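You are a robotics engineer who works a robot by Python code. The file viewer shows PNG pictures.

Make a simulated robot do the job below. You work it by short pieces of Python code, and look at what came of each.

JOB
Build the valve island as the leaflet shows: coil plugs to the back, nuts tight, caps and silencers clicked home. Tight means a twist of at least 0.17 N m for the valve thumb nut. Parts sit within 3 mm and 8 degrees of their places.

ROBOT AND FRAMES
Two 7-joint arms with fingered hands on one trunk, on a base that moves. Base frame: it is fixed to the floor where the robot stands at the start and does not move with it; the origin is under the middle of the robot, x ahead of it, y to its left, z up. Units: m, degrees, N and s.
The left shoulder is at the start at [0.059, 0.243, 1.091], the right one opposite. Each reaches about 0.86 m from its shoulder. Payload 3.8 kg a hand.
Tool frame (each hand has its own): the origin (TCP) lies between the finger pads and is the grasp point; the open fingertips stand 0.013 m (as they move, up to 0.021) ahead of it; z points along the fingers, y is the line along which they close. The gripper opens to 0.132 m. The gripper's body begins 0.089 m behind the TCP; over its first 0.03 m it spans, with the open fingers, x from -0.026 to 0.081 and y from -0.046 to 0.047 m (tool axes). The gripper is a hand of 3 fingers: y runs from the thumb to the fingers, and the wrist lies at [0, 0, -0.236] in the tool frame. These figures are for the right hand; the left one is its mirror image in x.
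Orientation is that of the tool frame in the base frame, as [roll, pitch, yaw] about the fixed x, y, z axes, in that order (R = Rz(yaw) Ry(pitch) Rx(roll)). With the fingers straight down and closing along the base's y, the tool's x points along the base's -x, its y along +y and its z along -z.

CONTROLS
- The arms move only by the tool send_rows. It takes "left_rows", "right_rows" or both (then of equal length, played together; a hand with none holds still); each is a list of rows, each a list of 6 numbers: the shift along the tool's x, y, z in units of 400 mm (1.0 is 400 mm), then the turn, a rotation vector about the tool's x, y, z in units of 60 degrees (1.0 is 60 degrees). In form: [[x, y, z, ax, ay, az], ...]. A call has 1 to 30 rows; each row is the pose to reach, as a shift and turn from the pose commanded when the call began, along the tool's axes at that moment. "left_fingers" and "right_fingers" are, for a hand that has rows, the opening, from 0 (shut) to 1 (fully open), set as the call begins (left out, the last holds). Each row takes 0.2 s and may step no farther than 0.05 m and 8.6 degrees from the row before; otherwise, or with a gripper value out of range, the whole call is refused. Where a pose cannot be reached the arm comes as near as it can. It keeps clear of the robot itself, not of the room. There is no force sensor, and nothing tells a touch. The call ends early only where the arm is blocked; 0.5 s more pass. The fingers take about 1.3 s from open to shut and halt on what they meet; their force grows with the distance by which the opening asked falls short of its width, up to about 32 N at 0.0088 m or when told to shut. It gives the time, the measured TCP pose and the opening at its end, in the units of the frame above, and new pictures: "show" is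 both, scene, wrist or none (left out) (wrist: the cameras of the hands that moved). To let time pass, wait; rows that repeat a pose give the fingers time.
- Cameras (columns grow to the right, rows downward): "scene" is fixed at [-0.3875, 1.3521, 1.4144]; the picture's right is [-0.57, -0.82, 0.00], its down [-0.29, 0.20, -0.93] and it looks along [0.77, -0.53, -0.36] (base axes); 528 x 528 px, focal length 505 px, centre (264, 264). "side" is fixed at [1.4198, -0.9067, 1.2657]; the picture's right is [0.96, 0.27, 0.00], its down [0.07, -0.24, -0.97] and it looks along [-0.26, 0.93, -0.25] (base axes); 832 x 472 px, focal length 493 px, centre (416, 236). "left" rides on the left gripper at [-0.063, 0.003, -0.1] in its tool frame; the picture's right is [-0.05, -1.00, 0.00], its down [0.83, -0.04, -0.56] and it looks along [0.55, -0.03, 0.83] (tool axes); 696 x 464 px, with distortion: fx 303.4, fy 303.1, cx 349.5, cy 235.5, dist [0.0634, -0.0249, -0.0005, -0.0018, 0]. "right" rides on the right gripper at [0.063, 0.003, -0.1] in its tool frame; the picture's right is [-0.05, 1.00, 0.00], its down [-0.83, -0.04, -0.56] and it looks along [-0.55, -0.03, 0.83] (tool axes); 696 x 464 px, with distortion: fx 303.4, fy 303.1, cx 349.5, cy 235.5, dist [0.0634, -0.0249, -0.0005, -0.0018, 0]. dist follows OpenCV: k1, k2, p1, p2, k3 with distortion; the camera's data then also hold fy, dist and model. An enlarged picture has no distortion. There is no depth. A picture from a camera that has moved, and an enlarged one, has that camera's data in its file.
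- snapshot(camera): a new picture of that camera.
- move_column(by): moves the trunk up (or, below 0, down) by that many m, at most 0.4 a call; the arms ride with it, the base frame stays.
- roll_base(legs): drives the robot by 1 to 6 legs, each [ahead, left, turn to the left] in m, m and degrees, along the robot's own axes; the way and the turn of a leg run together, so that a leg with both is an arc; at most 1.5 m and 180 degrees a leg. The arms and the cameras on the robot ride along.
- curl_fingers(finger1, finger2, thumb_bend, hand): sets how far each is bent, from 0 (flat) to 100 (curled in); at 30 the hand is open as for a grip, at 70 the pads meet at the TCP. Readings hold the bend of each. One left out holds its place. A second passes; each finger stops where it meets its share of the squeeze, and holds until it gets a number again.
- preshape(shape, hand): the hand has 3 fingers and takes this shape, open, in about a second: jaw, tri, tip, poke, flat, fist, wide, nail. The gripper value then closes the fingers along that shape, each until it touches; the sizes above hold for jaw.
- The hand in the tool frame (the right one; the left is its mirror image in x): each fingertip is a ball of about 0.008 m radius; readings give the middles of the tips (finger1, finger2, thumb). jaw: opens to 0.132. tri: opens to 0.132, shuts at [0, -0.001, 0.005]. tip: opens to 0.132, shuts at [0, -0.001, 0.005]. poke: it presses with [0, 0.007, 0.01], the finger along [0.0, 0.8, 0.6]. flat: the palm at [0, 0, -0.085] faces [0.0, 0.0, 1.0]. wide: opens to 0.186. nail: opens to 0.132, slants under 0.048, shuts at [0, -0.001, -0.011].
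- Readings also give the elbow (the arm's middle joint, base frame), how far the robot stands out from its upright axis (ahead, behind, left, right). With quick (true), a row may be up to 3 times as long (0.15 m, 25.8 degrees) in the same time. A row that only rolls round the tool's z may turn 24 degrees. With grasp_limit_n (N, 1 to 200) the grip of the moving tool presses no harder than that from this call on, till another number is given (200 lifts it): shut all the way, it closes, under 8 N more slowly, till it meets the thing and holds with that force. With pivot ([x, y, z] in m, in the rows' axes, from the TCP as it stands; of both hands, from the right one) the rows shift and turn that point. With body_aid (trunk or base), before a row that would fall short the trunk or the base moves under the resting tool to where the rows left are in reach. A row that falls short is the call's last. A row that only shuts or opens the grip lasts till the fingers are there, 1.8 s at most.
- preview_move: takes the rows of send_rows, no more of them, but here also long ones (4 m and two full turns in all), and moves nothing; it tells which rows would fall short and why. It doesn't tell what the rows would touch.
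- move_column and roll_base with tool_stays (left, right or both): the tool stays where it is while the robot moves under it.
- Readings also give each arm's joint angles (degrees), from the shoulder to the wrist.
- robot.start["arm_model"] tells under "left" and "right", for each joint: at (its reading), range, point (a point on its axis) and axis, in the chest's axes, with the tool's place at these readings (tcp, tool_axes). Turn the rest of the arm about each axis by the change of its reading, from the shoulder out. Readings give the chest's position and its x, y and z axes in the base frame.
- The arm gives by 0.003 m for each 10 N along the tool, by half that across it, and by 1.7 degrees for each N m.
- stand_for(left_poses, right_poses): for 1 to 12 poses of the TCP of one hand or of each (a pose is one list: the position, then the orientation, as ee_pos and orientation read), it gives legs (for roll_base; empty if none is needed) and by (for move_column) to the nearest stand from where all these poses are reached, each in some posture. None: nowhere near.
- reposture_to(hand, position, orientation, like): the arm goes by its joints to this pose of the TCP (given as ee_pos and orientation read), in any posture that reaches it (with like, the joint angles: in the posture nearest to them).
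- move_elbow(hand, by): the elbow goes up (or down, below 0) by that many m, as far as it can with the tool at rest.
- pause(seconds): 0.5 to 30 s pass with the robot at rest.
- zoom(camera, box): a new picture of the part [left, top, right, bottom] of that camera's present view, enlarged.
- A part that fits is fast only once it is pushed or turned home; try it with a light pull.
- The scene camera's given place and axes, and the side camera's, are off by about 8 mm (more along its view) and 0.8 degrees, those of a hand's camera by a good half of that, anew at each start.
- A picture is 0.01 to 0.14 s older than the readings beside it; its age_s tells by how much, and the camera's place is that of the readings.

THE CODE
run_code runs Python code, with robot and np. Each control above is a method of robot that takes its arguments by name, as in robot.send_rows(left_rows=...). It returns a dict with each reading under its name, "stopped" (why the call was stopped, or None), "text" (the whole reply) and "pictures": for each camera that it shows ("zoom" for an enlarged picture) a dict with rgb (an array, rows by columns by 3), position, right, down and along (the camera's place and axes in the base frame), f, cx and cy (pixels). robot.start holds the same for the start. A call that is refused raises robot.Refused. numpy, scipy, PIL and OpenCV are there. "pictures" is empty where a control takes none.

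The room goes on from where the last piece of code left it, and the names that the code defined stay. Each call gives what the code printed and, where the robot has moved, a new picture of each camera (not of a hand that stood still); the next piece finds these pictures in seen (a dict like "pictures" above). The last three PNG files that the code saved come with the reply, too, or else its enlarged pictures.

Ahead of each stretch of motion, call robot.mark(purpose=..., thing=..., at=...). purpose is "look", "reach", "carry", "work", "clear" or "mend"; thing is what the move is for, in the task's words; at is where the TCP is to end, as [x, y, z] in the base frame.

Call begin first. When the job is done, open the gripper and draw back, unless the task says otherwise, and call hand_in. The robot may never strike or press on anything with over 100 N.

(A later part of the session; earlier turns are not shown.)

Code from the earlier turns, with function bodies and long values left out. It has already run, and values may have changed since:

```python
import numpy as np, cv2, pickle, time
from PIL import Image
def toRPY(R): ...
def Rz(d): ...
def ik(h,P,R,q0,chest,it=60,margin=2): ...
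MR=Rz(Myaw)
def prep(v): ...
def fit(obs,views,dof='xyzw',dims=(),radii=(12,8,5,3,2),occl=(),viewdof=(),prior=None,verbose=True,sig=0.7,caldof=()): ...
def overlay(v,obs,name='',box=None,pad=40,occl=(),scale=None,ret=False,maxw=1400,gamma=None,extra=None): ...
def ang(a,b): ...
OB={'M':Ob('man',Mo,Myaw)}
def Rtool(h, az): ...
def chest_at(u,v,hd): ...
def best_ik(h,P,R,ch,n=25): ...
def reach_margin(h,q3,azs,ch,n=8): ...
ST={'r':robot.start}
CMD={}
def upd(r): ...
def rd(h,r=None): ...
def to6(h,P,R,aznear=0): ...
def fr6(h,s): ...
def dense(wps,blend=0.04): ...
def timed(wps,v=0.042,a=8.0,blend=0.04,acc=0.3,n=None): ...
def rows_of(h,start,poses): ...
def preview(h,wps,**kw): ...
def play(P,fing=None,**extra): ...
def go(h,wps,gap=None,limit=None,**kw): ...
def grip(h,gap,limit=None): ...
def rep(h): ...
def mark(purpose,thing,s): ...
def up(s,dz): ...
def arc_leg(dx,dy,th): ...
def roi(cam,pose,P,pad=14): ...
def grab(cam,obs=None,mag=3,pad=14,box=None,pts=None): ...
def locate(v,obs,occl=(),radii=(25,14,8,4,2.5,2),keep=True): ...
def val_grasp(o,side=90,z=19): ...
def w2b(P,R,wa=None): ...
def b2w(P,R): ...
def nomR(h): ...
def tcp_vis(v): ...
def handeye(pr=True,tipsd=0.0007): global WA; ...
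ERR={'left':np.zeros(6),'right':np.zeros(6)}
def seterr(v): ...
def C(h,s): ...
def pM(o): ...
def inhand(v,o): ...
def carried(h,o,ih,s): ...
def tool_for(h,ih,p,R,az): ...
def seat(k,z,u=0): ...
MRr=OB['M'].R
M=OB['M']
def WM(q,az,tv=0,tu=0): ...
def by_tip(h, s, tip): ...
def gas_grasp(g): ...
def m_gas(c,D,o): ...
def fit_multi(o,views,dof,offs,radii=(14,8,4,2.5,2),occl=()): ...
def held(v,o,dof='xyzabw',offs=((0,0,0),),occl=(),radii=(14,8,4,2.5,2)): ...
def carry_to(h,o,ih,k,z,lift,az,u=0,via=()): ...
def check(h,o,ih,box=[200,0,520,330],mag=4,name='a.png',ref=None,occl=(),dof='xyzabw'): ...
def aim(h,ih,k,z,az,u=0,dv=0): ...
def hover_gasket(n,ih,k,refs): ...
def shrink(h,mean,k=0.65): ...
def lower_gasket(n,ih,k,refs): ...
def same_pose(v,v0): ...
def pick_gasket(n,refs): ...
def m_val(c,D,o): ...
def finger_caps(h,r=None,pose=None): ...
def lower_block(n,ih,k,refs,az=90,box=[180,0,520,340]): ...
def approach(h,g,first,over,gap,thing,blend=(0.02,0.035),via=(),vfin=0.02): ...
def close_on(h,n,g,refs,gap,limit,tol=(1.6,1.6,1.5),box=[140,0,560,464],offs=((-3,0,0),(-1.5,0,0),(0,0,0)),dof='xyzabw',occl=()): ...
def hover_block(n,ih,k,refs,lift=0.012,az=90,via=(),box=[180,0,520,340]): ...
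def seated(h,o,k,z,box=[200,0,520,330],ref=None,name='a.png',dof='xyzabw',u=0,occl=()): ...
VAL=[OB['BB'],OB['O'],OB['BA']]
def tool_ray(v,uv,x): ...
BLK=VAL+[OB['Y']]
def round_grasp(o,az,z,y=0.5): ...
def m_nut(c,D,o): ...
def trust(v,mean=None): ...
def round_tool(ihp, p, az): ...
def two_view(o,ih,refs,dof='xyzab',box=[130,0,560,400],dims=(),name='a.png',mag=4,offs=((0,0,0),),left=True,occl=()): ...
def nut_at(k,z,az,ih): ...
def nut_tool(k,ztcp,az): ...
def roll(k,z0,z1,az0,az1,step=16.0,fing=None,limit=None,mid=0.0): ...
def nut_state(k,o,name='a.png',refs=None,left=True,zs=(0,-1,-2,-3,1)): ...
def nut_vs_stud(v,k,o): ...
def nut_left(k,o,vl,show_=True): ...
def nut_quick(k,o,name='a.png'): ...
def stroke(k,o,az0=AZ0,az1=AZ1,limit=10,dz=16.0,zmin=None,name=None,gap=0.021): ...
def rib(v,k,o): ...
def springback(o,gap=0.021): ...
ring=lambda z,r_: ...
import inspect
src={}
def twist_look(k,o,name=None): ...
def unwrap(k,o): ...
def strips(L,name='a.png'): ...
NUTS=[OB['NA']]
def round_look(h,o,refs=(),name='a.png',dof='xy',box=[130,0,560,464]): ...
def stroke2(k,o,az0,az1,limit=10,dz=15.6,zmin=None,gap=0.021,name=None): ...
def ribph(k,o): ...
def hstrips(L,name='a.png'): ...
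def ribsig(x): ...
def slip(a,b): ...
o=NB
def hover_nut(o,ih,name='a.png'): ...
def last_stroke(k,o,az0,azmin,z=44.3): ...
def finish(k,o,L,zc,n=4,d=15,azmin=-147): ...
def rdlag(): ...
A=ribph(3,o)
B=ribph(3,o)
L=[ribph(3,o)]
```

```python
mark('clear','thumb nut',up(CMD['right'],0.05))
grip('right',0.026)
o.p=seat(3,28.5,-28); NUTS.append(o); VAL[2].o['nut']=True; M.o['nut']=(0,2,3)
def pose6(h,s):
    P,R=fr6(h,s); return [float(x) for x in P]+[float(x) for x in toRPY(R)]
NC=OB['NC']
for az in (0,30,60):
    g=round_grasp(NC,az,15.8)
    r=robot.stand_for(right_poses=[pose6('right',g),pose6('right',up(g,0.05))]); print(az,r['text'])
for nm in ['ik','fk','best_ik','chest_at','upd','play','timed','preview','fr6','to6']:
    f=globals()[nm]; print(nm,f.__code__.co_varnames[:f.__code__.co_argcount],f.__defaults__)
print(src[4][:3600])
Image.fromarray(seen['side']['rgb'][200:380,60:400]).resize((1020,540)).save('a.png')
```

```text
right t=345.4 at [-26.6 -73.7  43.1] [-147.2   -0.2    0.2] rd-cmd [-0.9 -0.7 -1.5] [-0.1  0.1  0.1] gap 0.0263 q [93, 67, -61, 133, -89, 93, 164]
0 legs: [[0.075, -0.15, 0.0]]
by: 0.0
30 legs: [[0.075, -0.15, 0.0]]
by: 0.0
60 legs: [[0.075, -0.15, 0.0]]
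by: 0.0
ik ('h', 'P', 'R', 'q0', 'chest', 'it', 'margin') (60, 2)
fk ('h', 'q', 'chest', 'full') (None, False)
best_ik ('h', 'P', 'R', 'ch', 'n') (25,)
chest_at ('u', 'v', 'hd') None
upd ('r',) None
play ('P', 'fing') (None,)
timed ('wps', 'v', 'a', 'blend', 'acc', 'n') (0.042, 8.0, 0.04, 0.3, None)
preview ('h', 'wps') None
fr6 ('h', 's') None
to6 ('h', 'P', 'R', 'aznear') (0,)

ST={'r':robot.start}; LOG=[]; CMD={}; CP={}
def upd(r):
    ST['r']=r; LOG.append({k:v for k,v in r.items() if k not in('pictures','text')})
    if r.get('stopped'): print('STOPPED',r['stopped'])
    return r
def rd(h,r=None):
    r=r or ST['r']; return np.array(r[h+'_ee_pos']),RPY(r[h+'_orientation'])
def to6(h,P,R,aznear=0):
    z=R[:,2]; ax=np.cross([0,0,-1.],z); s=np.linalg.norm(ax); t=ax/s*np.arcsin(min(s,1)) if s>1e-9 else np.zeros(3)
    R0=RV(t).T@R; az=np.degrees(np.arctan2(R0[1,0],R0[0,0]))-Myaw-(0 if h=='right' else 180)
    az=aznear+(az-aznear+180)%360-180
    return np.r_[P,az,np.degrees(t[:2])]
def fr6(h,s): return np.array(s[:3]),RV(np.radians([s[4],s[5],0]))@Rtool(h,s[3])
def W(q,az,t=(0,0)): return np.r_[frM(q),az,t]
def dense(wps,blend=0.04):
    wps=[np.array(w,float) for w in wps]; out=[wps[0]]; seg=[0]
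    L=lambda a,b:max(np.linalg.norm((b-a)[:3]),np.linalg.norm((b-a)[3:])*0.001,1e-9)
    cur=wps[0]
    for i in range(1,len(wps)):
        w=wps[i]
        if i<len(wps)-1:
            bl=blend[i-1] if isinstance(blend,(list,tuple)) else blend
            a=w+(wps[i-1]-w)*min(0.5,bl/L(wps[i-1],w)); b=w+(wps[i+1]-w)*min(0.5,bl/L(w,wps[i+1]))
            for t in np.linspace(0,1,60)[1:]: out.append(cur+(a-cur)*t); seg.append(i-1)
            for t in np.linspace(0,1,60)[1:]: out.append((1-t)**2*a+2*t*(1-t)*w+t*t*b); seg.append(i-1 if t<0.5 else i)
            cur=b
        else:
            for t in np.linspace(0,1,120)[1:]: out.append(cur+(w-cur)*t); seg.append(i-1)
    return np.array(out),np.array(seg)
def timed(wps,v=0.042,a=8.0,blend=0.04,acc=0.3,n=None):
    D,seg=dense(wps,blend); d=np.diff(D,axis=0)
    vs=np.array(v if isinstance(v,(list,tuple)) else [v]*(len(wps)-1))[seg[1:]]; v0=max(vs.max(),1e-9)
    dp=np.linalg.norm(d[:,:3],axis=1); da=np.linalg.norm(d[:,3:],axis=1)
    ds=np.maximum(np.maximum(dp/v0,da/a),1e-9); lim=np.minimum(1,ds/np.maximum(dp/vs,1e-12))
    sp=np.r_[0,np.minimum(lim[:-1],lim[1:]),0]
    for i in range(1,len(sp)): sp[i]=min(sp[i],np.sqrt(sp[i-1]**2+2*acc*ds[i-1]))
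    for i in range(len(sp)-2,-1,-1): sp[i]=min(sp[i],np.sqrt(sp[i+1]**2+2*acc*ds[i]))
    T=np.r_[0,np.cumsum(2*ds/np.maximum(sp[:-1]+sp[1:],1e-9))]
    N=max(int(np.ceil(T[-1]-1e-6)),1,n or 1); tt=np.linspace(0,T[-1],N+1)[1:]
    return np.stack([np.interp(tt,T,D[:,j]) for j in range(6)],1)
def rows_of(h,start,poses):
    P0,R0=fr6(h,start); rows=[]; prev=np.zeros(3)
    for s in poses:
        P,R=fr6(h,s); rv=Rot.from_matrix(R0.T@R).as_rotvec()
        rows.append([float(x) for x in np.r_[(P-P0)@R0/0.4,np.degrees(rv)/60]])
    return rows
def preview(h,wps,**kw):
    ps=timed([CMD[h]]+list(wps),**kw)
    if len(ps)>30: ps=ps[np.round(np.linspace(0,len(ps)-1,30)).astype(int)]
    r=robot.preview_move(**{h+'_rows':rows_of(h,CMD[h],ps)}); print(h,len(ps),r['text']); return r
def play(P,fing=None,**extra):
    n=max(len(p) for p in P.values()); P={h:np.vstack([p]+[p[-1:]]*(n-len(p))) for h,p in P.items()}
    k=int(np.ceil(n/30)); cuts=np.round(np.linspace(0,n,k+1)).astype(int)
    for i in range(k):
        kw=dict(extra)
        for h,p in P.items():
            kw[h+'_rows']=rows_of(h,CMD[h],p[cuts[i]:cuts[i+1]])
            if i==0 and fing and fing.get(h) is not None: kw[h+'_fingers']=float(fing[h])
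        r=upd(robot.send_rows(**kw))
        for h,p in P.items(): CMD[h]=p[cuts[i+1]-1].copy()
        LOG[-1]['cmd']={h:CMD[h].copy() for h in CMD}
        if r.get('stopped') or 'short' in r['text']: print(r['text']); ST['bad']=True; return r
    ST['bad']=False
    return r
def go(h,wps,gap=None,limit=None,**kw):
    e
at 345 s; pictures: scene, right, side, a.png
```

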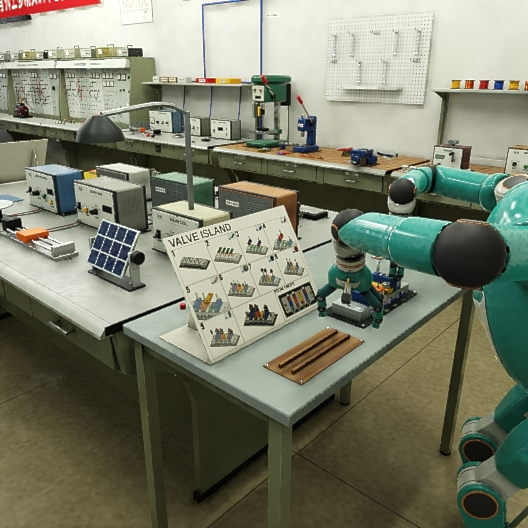

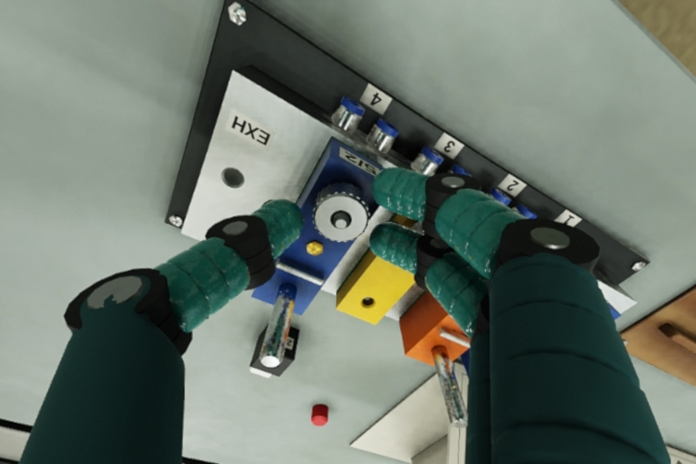

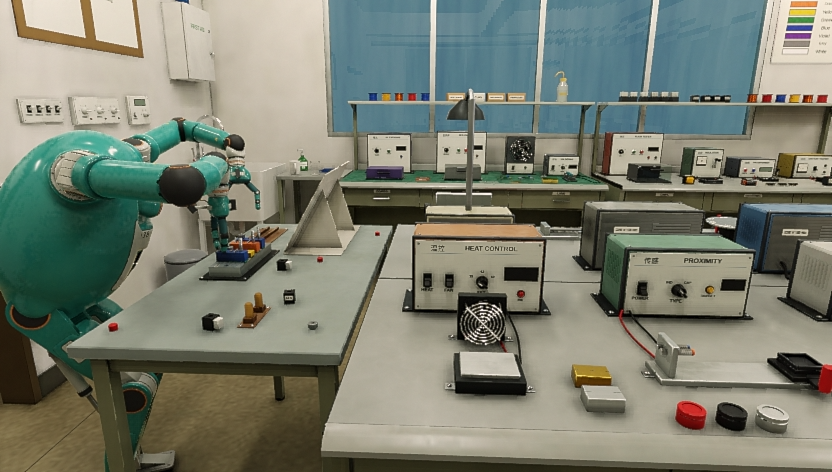

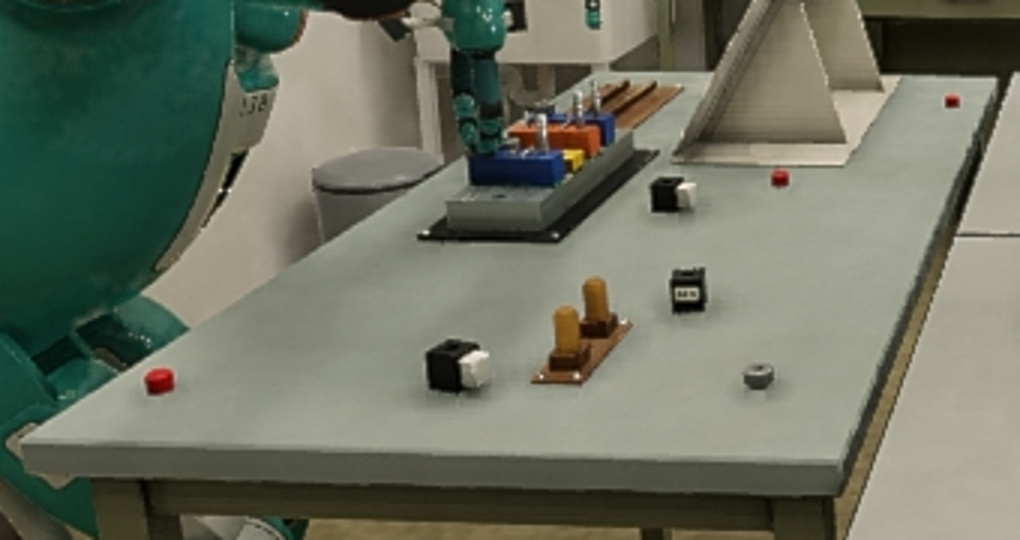

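```python
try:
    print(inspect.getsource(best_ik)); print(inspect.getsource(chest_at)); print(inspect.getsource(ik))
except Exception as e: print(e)
ch=chest_at(-0.425,-0.05,20); print(ch, ST['r']['chest position'])
g=round_grasp(NC,30,15.8); print(best_ik('right',*fr6('right',g),ch))
print(robot.start['arm_model']['right'])
```

```text
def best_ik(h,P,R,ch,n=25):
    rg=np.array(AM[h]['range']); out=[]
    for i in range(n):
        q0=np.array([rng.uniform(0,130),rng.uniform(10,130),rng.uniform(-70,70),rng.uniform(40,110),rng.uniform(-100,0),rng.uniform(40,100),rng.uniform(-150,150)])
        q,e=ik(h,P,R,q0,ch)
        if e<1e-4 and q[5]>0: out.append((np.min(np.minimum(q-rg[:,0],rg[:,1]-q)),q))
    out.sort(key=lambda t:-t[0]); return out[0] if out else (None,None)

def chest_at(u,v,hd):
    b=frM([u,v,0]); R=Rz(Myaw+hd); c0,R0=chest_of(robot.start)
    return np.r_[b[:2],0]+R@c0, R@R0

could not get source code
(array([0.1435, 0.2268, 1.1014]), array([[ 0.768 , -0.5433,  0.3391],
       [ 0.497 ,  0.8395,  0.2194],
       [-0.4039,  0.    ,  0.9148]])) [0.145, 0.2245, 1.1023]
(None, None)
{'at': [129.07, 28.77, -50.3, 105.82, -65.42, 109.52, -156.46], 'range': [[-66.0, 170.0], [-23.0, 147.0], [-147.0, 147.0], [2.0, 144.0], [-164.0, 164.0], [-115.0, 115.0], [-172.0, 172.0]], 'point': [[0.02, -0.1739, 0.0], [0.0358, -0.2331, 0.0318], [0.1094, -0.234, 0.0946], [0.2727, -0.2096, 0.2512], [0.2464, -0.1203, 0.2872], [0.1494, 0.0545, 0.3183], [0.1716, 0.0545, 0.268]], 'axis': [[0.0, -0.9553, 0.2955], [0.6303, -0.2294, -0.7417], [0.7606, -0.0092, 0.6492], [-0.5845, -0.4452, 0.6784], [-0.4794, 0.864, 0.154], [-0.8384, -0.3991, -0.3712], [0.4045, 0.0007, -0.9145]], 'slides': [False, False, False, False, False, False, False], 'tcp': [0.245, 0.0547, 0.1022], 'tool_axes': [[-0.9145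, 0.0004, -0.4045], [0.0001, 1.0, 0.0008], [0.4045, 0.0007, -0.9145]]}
at 345 s; pictures: none, as the robot has not moved
```

```python
def shoulder(h,ch): 
    return ch[0]+ch[1]@np.array(robot.start['arm_model'][h]['point'][1])
T={'NC':round_grasp(NC,20,15.8),'st2':WM([-28,24,45],20),'stem4':WM([28,-72,50],-90),'stem4hi':WM([28,-72,110],-90),'stem1':WM([28,72,50],-90),'KB':round_grasp(OB['KB'],0,15),'CA':WM([107,-452,-10],-106),'CB':WM([233,-295,-10],10),'CC':WM([137,-43,-10],-94),'KA':WM([-101,-471,-18],-90),'EXr':WM([0,-118,40],0)}
for st in [(-0.36,-0.05,20),(-0.35,-0.06,20),(-0.36,-0.09,20),(-0.36,-0.09,28),(-0.345,-0.08,20)]:
    ch=chest_at(*st); sh=shoulder('right',ch); out=[]
    for n,s in T.items():
        P,R=fr6('right',s); d=np.linalg.norm(P-R[:,2]*0.236-sh); m,q=best_ik('right',P,R,ch,n=8)
        out.append('%s %.3f %s'%(n,d,None if m is None else (int(m),int(q[3]))))
    print(st,np.round(M.l(sh)),out)
```

```text
(-0.36, -0.05, 20) [-207. -242.  280.] ['NC 0.572 (36, 58)', 'st2 0.321 (10, 128)', 'stem4 0.290 (9, 134)', 'stem4hi 0.297 (10, 133)', 'stem1 0.392 (7, 112)', 'KB 0.525 (38, 76)', 'CA 0.381 (27, 116)', 'CB 0.446 (27, 98)', 'CC 0.401 (23, 110)', 'KA 0.260 None', 'EXr 0.241 (6, 137)']
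(-0.35, -0.06, 20) [-197. -252.  280.] ['NC 0.559 (37, 64)', 'st2 0.324 (15, 128)', 'stem4 0.288 (2, 134)', 'stem4hi 0.295 (10, 133)', 'stem1 0.394 (8, 111)', 'KB 0.522 (30, 77)', 'CA 0.367 (28, 115)', 'CB 0.435 (40, 102)', 'CC 0.397 (32, 111)', 'KA 0.247 None', 'EXr 0.238 (5, 138)']
(-0.36, -0.09, 20) [-207. -282.  280.] ['NC 0.560 (36, 64)', 'st2 0.354 (19, 121)', 'stem4 0.315 (14, 129)', 'stem4hi 0.322 (15, 128)', 'stem1 0.425 (24, 104)', 'KB 0.548 (44, 68)', 'CA 0.361 (23, 120)', 'CB 0.443 (41, 100)', 'CC 0.422 (12, 105)', 'KA 0.225 None', 'EXr 0.264 (3, 140)']
(-0.36, -0.09, 28) [-181. -259.  280.] ['NC 0.543 (38, 70)', 'st2 0.322 (11, 128)', 'stem4 0.281 (7, 136)', 'stem4hi 0.288 (8, 135)', 'stem1 0.392 (17, 112)', 'KB 0.514 (29, 80)', 'CA 0.351 (21, 122)', 'CB 0.419 (37, 106)', 'CC 0.388 (26, 113)', 'KA 0.235 None', 'EXr 0.230 (4, 139)']
(-0.345, -0.08, 20) [-192. -272.  280.] ['NC 0.548 (45, 68)', 'st2 0.338 (19, 124)', 'stem4 0.297 (10, 133)', 'stem4hi 0.304 (12, 131)', 'stem1 0.408 (31, 109)', 'KB 0.530 (32, 74)', 'CA 0.353 (25, 118)', 'CB 0.429 (39, 104)', 'CC 0.404 (19, 109)', 'KA 0.227 None', 'EXr 0.246 (2, 136)']
at 345 s; pictures: none, as the robot has not moved
```

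```python
ERR['right']=np.r_[MR@np.array([-0.8,-0.3,0.0])/1000,0,0,0.05]
c0=CMD['right'].copy()
W=[up(c0,0.04)+np.r_[0,0,0,4,0,0],WM([0,-150,105],-100)]
mark('clear','thumb nut',W[-1])
go('right',W,gap=0.031,blend=[0.02],v=[0.03,0.042])
def base_roll(legs,**kw):
    r0=ST['r']; b0=np.array(r0['robot x, y, heading']); r=upd(robot.roll_base(legs=legs,**kw)); b1=np.array(r['robot x, y, heading'])
    print(r['text'][:120].replace('\n',' | ')); print('base',np.round(M.l(np.r_[b1[:2],0])[:2]),round(b1[2]-M.yaw,2))
    for h in('left','right'):
        s=to6(h,*rd(h),CMD[h][3]+b1[2]-b0[2]); 
        Q=Rz(b1[2]-b0[2]); p=np.r_[b1[:2],0]+Q@(CMD[h][:3]-np.r_[b0[:2],0]); t=Q[:2,:2]@CMD[h][4:]
        CMD[h]=np.r_[p,CMD[h][3]+b1[2]-b0[2],t]; print(h,'rd - carried cmd',np.round((s-CMD[h])[:3]@MR*1000,1),np.round((s-CMD[h])[3:],2))
    return r
g=round_grasp(NC,20,15.8); mark('reach','thumb nut',g)
r=base_roll([[0.031,-0.054,0]])
vl=grab('left',[M],mag=5,pad=10); vl.caps=finger_caps('left')+finger_caps('right'); locate(vl,[M]+BLK,occl=NUTS,keep=False); 
s=to6('left',*tcp_vis(vl),CMD['left'][3]); print('left vis-cmd',np.round((s-CMD['left'])[:3]@MR*1000,1),np.round((s-CMD['left'])[3:],2))
overlay(vl,[M]+BLK+NUTS,'a.png',maxw=900)
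```

```text
right t=347.7 at [  -1.6 -150.5  105.5] [-100.     0.1   -0.1] rd-cmd [-1.8 -0.4  0.2] [-0.1  0.1 -0.1] gap 0.03 q [90, 86, -49, 134, -77, 95, 102]
time_s: 349.0 | left_ee_pos: [0.3852, 0.5992, 0.9157] | left_orientation: [-179.9, -19.9, -52.2] | left_finger_gap: 0.0981 | lef
base [-377.  -95.] 19.82
left rd - carried cmd [-4.1  5.2  0.1] [-0.16  0.1   0.03]
right rd - carried cmd [-3.9  4.2 -1.2] [-0.18  0.01 -0.2 ]
fit n 602 inl 0.97 med 0.25 {}
 view shift (M, mm) [ 0.2  -0.56  0.66] rot [-0.02 -0.03  0.12] sd [0.11 0.08 0.12]
left vis-cmd [-3.3  5.2  1.2] [-0.11  0.16  0.02]
at 349 s; pictures: scene, right, left, side, a.png
```

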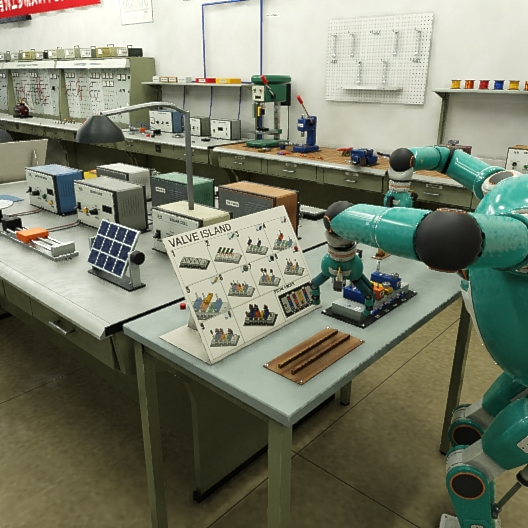

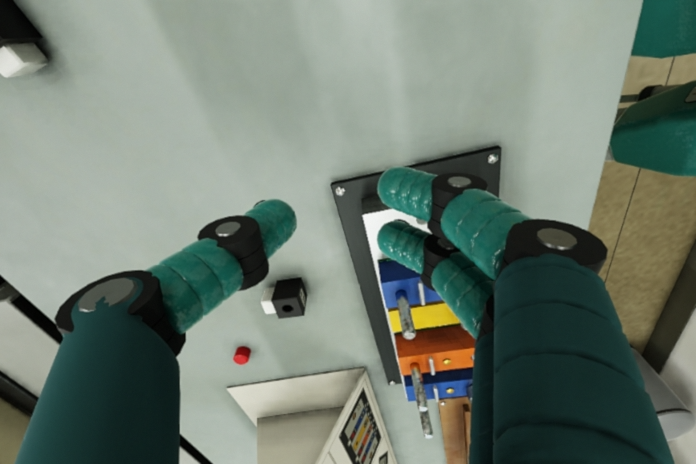

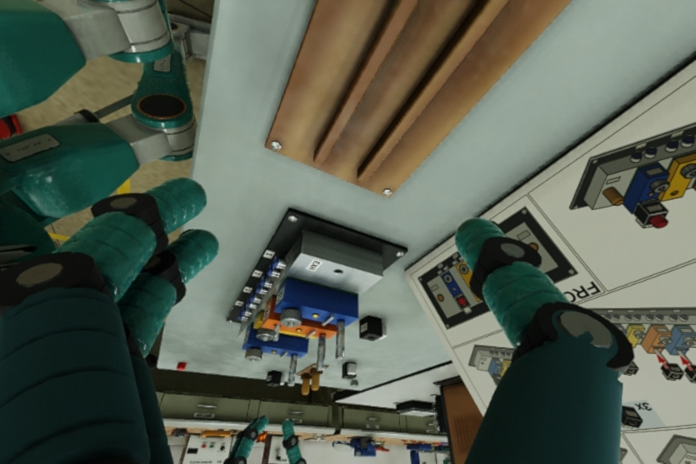

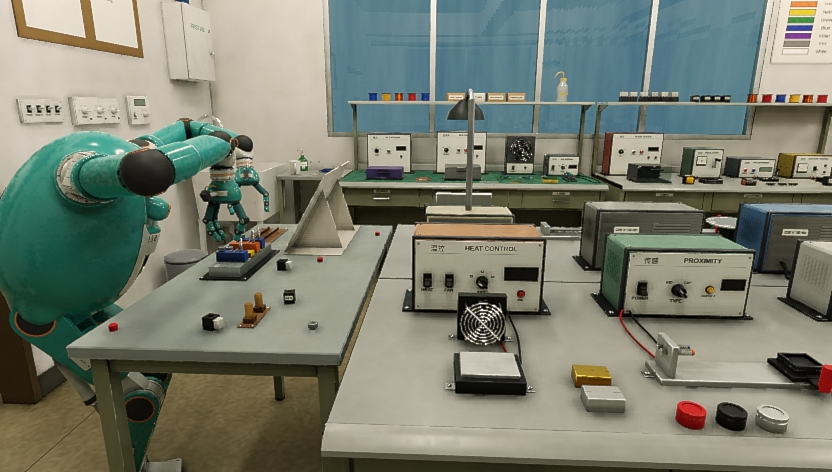

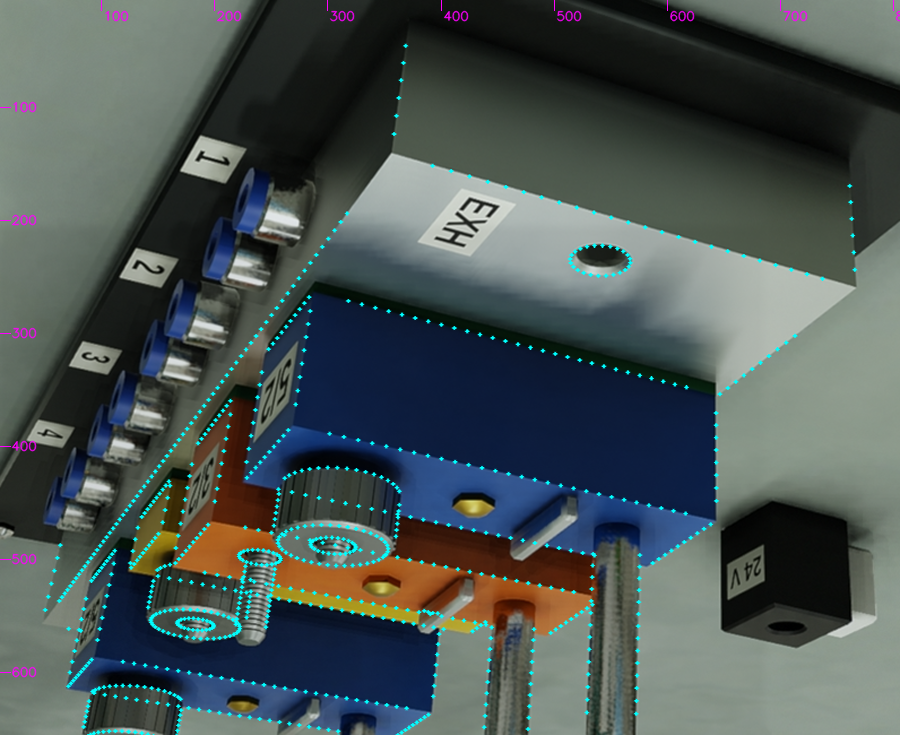

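```python
for h in('left','right'):
    CMD[h][:3]+=MR@np.array([-3.1,5.2,0])/1000; CMD[h][3]-=0.13
v=grab('right',box=[200,130,520,464],mag=4); trust(v); locate(v,[M]+BLK+[OB['CC']],occl=NUTS,radii=(14,8,4,2.5,2),keep=False); s=to6('right',*tcp_vis(v),CMD['right'][3]); print('right vis-cmd',np.round((s-CMD['right'])[:3]@MR*1000,1),np.round((s-CMD['right'])[3:],2))
g=round_grasp(NC,15,15.6)
W=[WM([270,-405,85],0),up(C('right',g),0.04),C('right',g)]
bl=[0.06,0.025]; vv=[0.042,0.042,0.02]
preview('right',W,blend=bl)
P=timed([CMD['right']]+W,blend=bl,v=vv)
print(np.round(np.c_[[M.l(p[:3]) for p in P],P[:,3]],0)); overlay(v,[M]+BLK+[OB['CC']],'a.png',maxw=800)
```

```text
fit n 422 inl 0.91 med 0.41 {}
 view shift (M, mm) [ 0.83 -1.79 -0.32] rot [0.02 0.05 0.12] sd [0.09 0.1  0.1 ]
right vis-cmd [ 0.3 -0.4  1. ] [ 0.11  0.02 -0.17]
right 19 every row is in reach
right fingertips at the last pose, as now bent (base frame): [[0.959, -0.016, 0.813], [0.938, -0.027, 0.812], [0.926, 0.021, 0.814]]
[[  49. -193.  105.  -99.]
 [  56. -200.  104.  -96.]
 [  69. -212.  103.  -90.]
 [  86. -228.  101.  -82.]
 [ 103. -245.  100.  -75.]
 [ 121. -261.   98.  -67.]
 [ 138. -278.   97.  -59.]
 [ 155. -295.   95.  -51.]
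 [ 173. -312.   94.  -43.]
 [ 190. -328.   92.  -36.]
 [ 208. -345.   91.  -28.]
 [ 225. -362.   89.  -20.]
 [ 243. -378.   86.  -12.]
 [ 262. -395.   80.   -5.]
 [ 284. -412.   67.    3.]
 [ 308. -427.   43.   10.]
 [ 323. -436.   23.   14.]
 [ 328. -439.    5.   15.]
 [ 328. -439.  -12.   15.]
 [ 328. -439.  -18.   15.]]
at 349 s; pictures: scene, side, a.png
```

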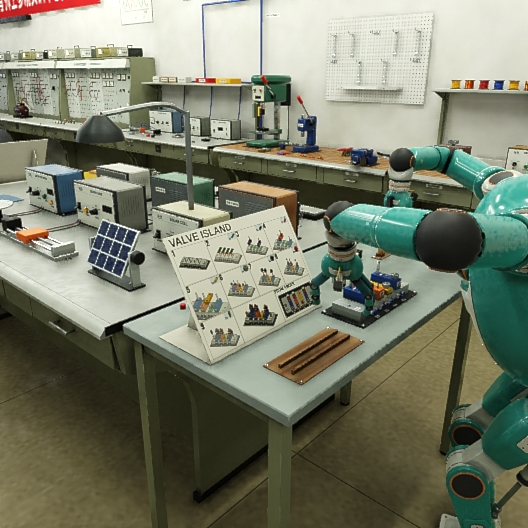

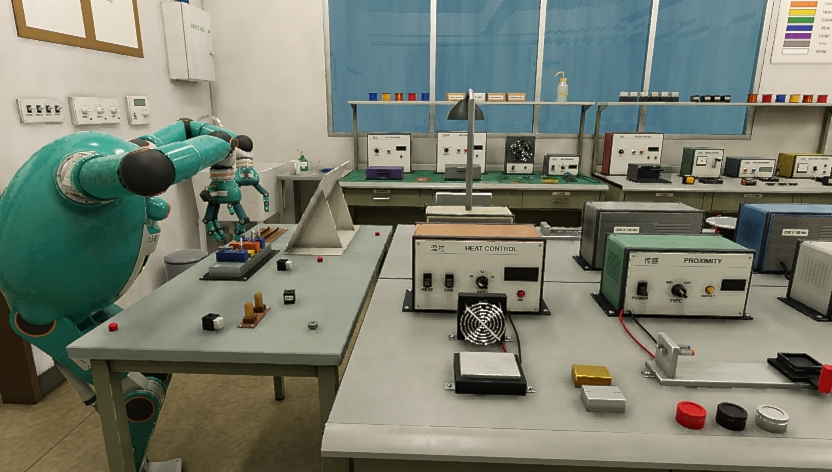

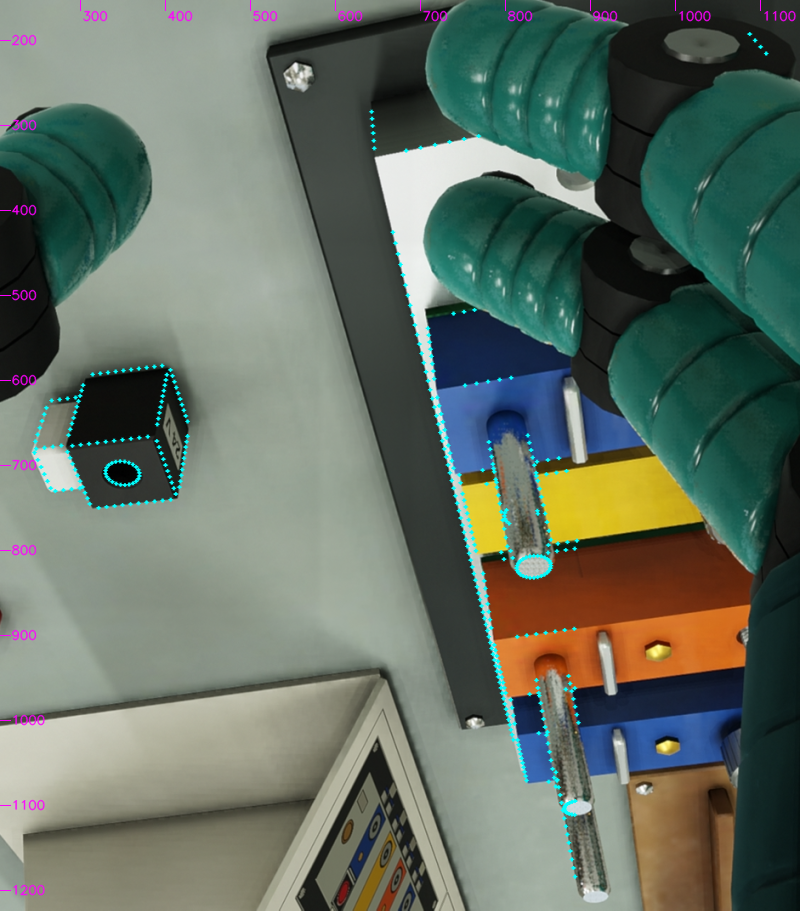

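```python
ERR['right']=np.r_[MR@np.array([-0.3,-0.2,0.3])/1000,0,0,0.0]
g=round_grasp(NC,15,15.8)
W=[WM([275,-408,85],0),up(C('right',g),0.045),C('right',g)]
mark('reach','thumb nut',g)
go('right',W,gap=0.036,blend=bl,v=vv)
w,c,ih,s=round_look('right',NC,[],dof='xy')
```

```text
right t=353.4 at [ 330.1 -437.4  -18.5] [15.   0.   0.1] rd-cmd [ 2.3  1.5 -0.6] [-0.   0.   0.1] gap 0.0345 q [74, 79, -51, 56, -90, 85, -91]
fit n 91 inl 0.85 med 0.75 {}
 part [326.47, -439.19, -33.74] in hand [-1.43 -0.11 16.92] tcp [ 327.91 -438.94  -16.82] err [0.64 0.28 1.42] [-0.01  0.01  0.12] tips [[0.0122, 0.0257, 0.0047], [-0.0116, 0.026, 0.0055], [0.0, -0.0276, 0.0053]]
at 353 s; pictures: scene, right, side, a.png
```

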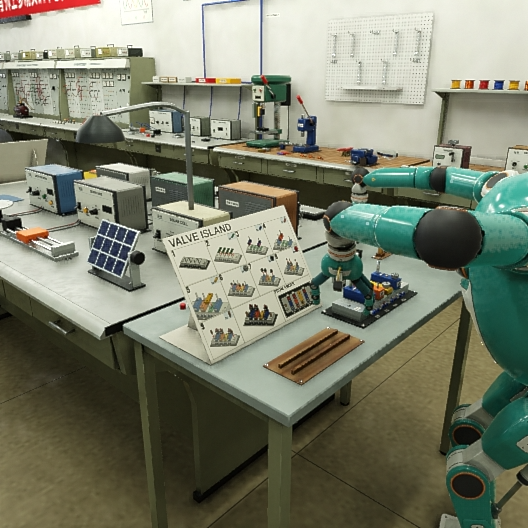

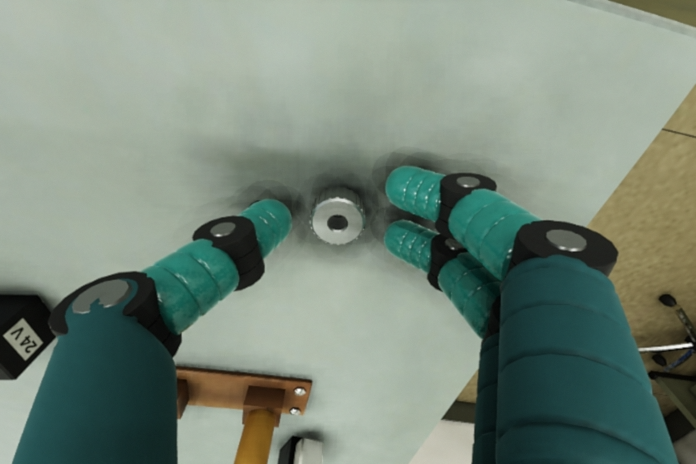

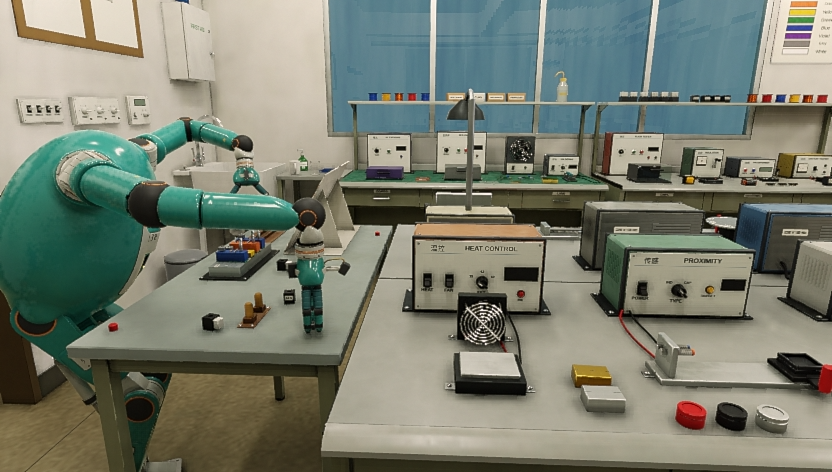

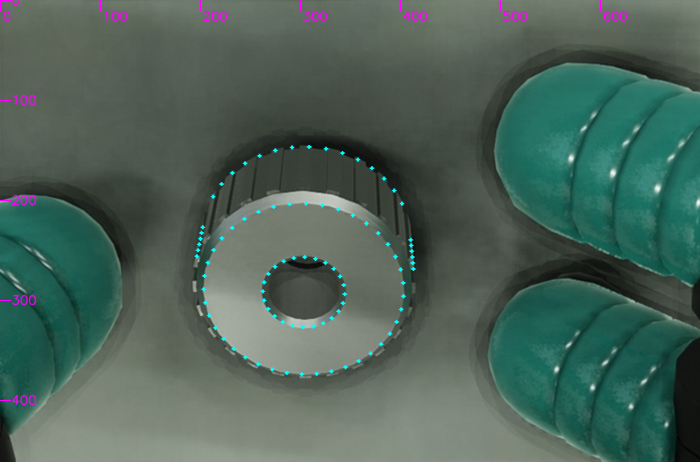

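```python
w6=grab('right',box=[285,178,401,255],mag=6); same_pose(w6,w); c2=c.copy(); fit([c2],[w6],'xyz',radii=(10,6,4,3)); i2=inhand(w6,c2); print(pM(c2),i2[0]*1000)
vS=grab('right',box=[0,270,360,464],mag=4); same_pose(vS,w); SV=[vS]
if i2[0][2]>0.0165:
    s=CMD['right'].copy(); P,R=fr6('right',s); s[:3]=P+R@np.array([i2[0][0]-0.0003,0,i2[0][2]-0.0155]); go('right',[s],v=0.004)
    w,c,ih,s=round_look('right',c2,[],dof='xy')
grip('right',0,limit=8)
w0=w
w=grab('right',box=[262,150,436,266],mag=4); same_pose(w,w0); NC.p=c2.p.copy(); c=NC.copy(); ih=held(w,c,'xyz',radii=(14,8,4,2.5,2)); overlay(w,[c],'a.png',box=[0,0,9999,9999],scale=1)
```

```text
fit n 89 inl 0.60 med 0.60 {}
([326.65, -439.18, -33.48], [0.0, 0.0, -12.98]) [-1.2597 -0.0734 16.6651]
right t=354.2 at [ 328.2 -440.2  -18.7] [14.9  0.   0.1] rd-cmd [ 1.9 -0.8  0.4] [-0.1  0.   0.1] gap 0.0345 q [74, 79, -51, 56, -90, 85, -91]
fit n 88 inl 0.93 med 0.49 {}
 part [325.82, -439.57, -33.48] in hand [-0.38 -0.66 15.92] tcp [ 326.38 -440.12  -17.57] err [ 0.61 -0.5   1.84] [-0.09  0.02  0.09] tips [[0.0122, 0.0257, 0.0047], [-0.0116, 0.026, 0.0055], [0.0, -0.0276, 0.0053]]
right t=355.5 at [ 328.2 -440.   -18.6] [14.9  0.   0.1] rd-cmd [ 2.  -0.6  0.5] [-0.1  0.   0.1] gap 0.0134 q [74, 79, -51, 56, -90, 85, -91]
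fit n 27 inl 0.70 med 0.32
 part ([328.03, -439.68, -30.96], [0.0, 0.0, -12.98]) in hand [ 1.73  0.01 13.39] [179.98   0.09  27.82]
 tips in part [[15.5, -8.4, 8.3], [-5.0, -20.1, 8.2], [-8.7, 12.7, 9.9]]
at 355 s; pictures: scene, right, side, a.png
```

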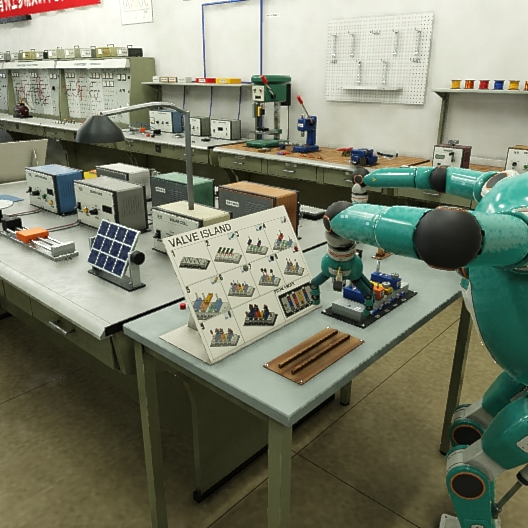

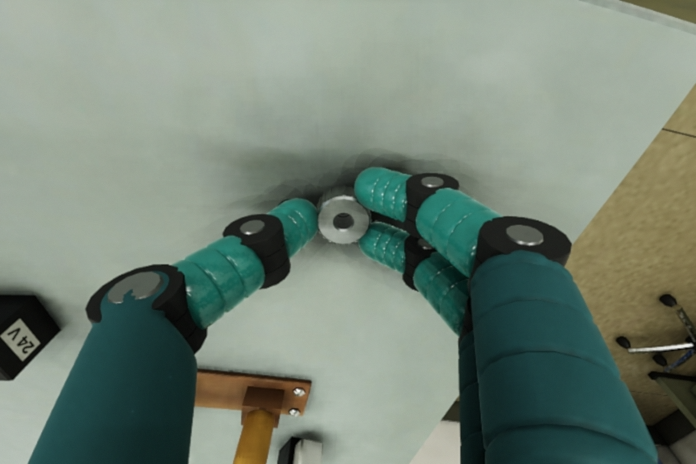

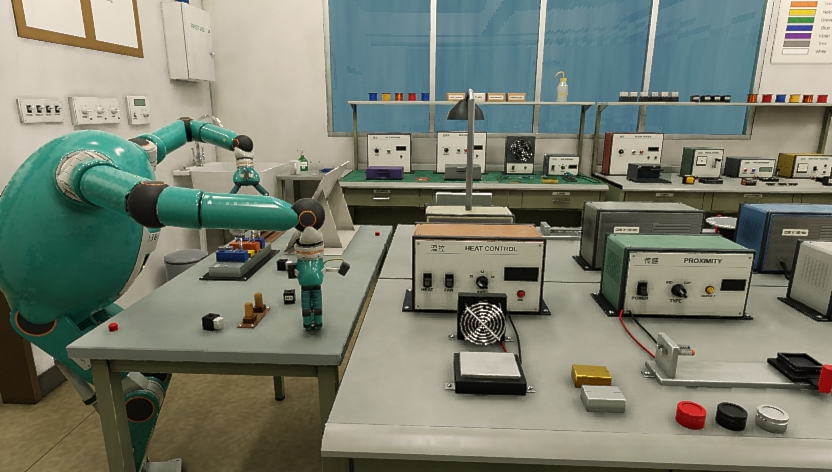

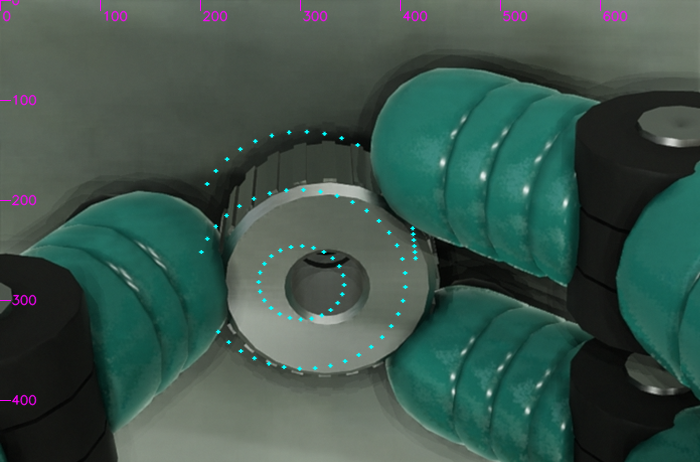

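```python
P_,R_=tcp_vis(w); c=NC.copy(); c.p=P_+R_@np.array([-0.2,2.4,15.8])/1000; ih=held(w,c,'xyz',radii=(8,4,2.5,2))
assert abs(ih[0][1]-0.0024)<0.0012 and abs(ih[0][2]-0.0158)<0.0012
ERR['right']=np.r_[MR@np.array([-0.4,0.0,0.4])/1000,0,0,0.0]
tg=nut_at(1,50,174,ih); print(M.l(tg[:3]))
W=[up(CMD['right'],0.045),WM([275,-385,85],30),WM([5,-25,112],155),up(tg,0.04)-np.r_[0,0,0,3,0,0],tg]
bl=[0.02,0.05,0.04,0.02]; vv=[0.025,0.042,0.042,0.042,0.015]
r=preview('right',W,blend=bl)
P=timed([CMD['right']]+W,blend=bl,v=vv)
print(np.round(np.c_[[M.l(p[:3]) for p in P],P[:,3]],0)[-12:])
if 'every row' in r['text']:
    mark('carry','thumb nut',tg)
    go('right',W,blend=bl,v=vv)
    o=NC; v,ih=hover_nut(o,ih)
```

```text
fit n 67 inl 0.79 med 0.48
 part ([326.92, -442.25, -32.62], [0.0, 0.0, -12.98]) in hand [-0.01  2.21 15.05] [179.98   0.09  27.82]
 tips in part [[16.0, -5.7, 9.9], [-4.5, -17.3, 9.8], [-8.1, 15.5, 11.6]]
[-27.8395  21.8054  64.649 ]
right 25 every row is in reach
right fingertips at the last pose, as now bent (base frame): [[0.473, 0.381, 0.895], [0.497, 0.384, 0.895], [0.489, 0.353, 0.896]]
[[  95. -145.  103.  113.]
 [  78. -123.  105.  121.]
 [  62. -100.  106.  129.]
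 [  45.  -78.  108.  137.]
 [  28.  -56.  110.  144.]
 [  11.  -33.  111.  152.]
 [  -5.  -11.  110.  160.]
 [ -18.    8.  107.  166.]
 [ -26.   19.   99.  170.]
 [ -28.   22.   85.  172.]
 [ -28.   22.   71.  174.]
 [ -28.   22.   65.  174.]]
right t=361.3 at [-27.4  20.7  64.2] [173.9   0.1  -0.1] rd-cmd [ 0.5 -0.9 -0.8] [-0.1  0.1 -0.1] gap 0.0126 q [104, 40, -64, 119, -89, 98, -143]
fit n 474 inl 0.94 med 0.31 {}
 view shift (M, mm) [ 0.66 -0.04 -0.26] rot [-0.12  0.01  0.02] sd [0.07 0.04 0.04]
 tcp(vis) [-26.68  20.81  66.26] [174.01   0.07  -0.07] err [ 1.19 -0.85  1.27] [ 0.01  0.07 -0.07]
fit n 72 inl 0.90 med 0.45 {}
 free ([-26.53, 23.65, 50.74], [1.34, 1.0, 146.15]) [ 0.19  2.68 15.18]
fit n 68 inl 0.82 med 0.45 {}
 z fixed ([-26.59, 24.01, 50.88], [0.0, 0.0, 0.0]) [ 0.28  3.03 15.05]
at 361 s; pictures: scene, right, side, a.png
```

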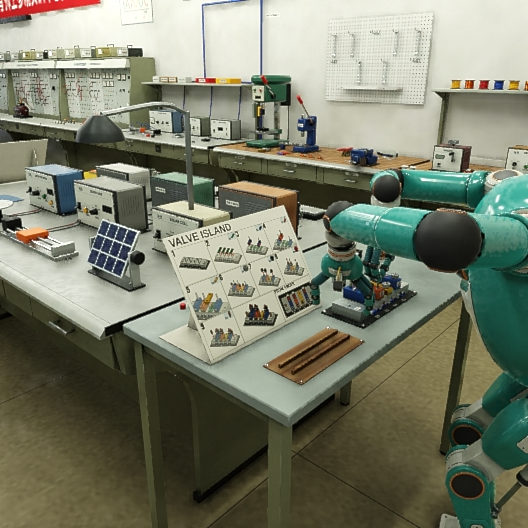

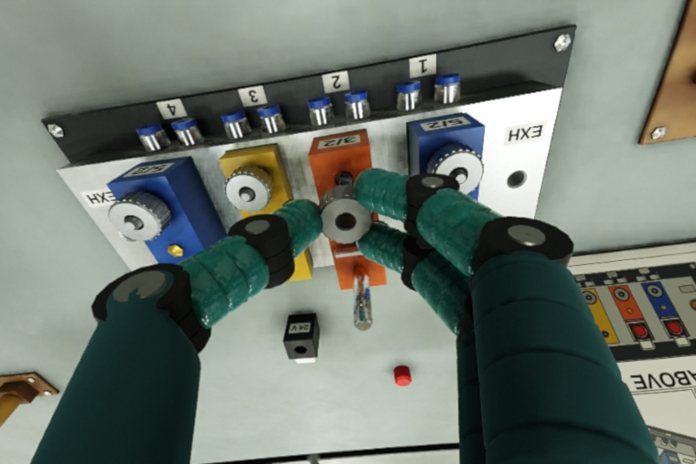

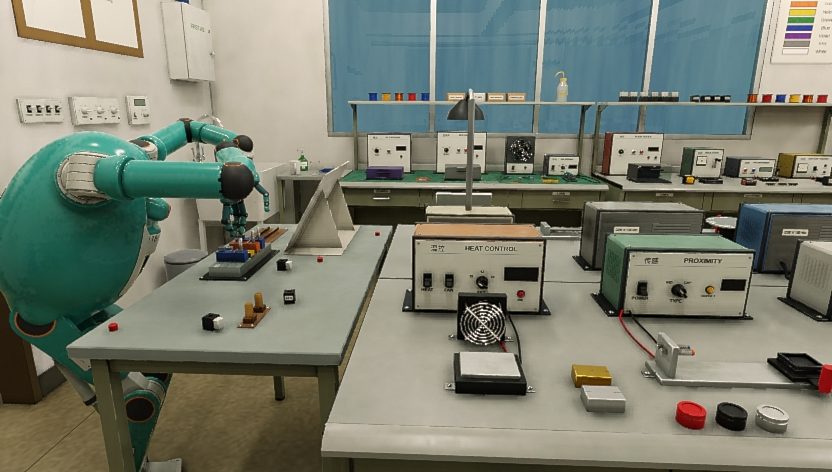

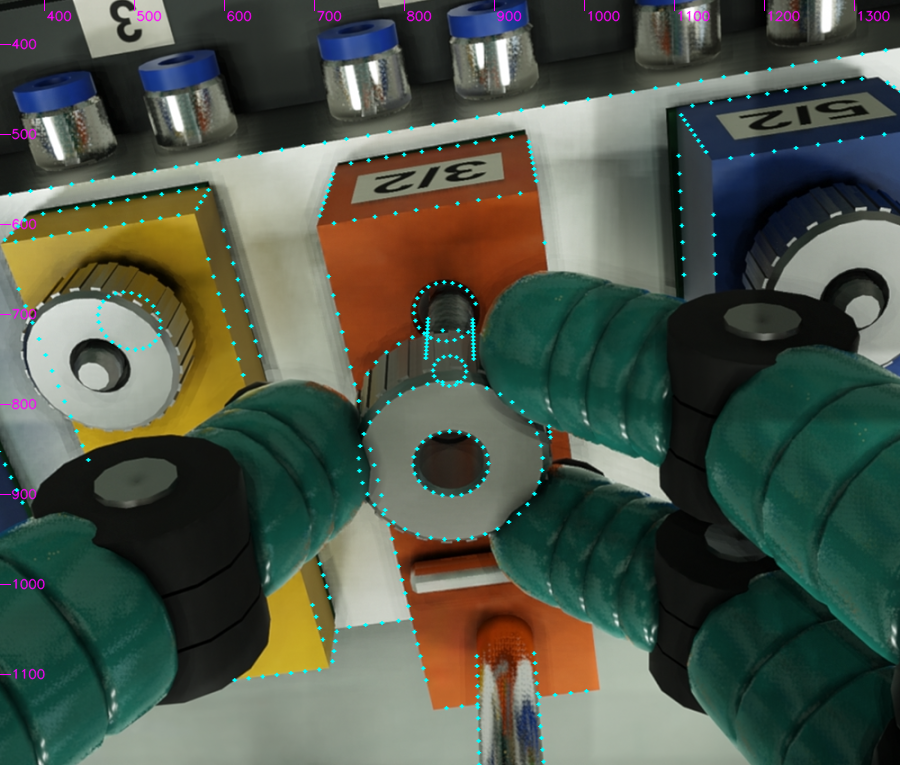

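```python
ih=(np.array([0.25,2.85,15.15])/1000,ih[1]); k=1
a=nut_at(k,47.4,188,ih); b=nut_at(k,32.4,197,ih)
mark('carry','thumb nut',b)
go('right',[a,b],v=[0.003,0.005],blend=0.001); ST['az']=197
o.p=seat(k,32.7,-28); o.R=MRr.copy()
e,rb=twist_look(k,o,'a.png'); print([l for l in ST['r']['text'].split('\n') if 'allow' in l])
```

```text
right t=363.2 at [-27.3  21.7  47.3] [196.9   0.2  -0.2] rd-cmd [ 0.9 -0.3  0.7] [-0.1  0.3 -0.3] gap 0.0128 q [103, 40, -65, 120, -92, 97, -166]
 az 197 err [ 0.59 -0.88  2.  ] [-0.34  0.32 -0.19] rd az -0.1 nut z 32.78 ribs ['world 7.3 hand 11.8 amp 24', 'world 8.2 hand 12.8 amp 32'] tips [[0.0117, 0.0136, 0.0041], [-0.0122, 0.0133, 0.0049], [0.0002, -0.0141, 0.0037]]
["right joints allow a turn about the tool's z of: [340.0, 0.0]"]
at 363 s; pictures: scene, right, side, a.png
```

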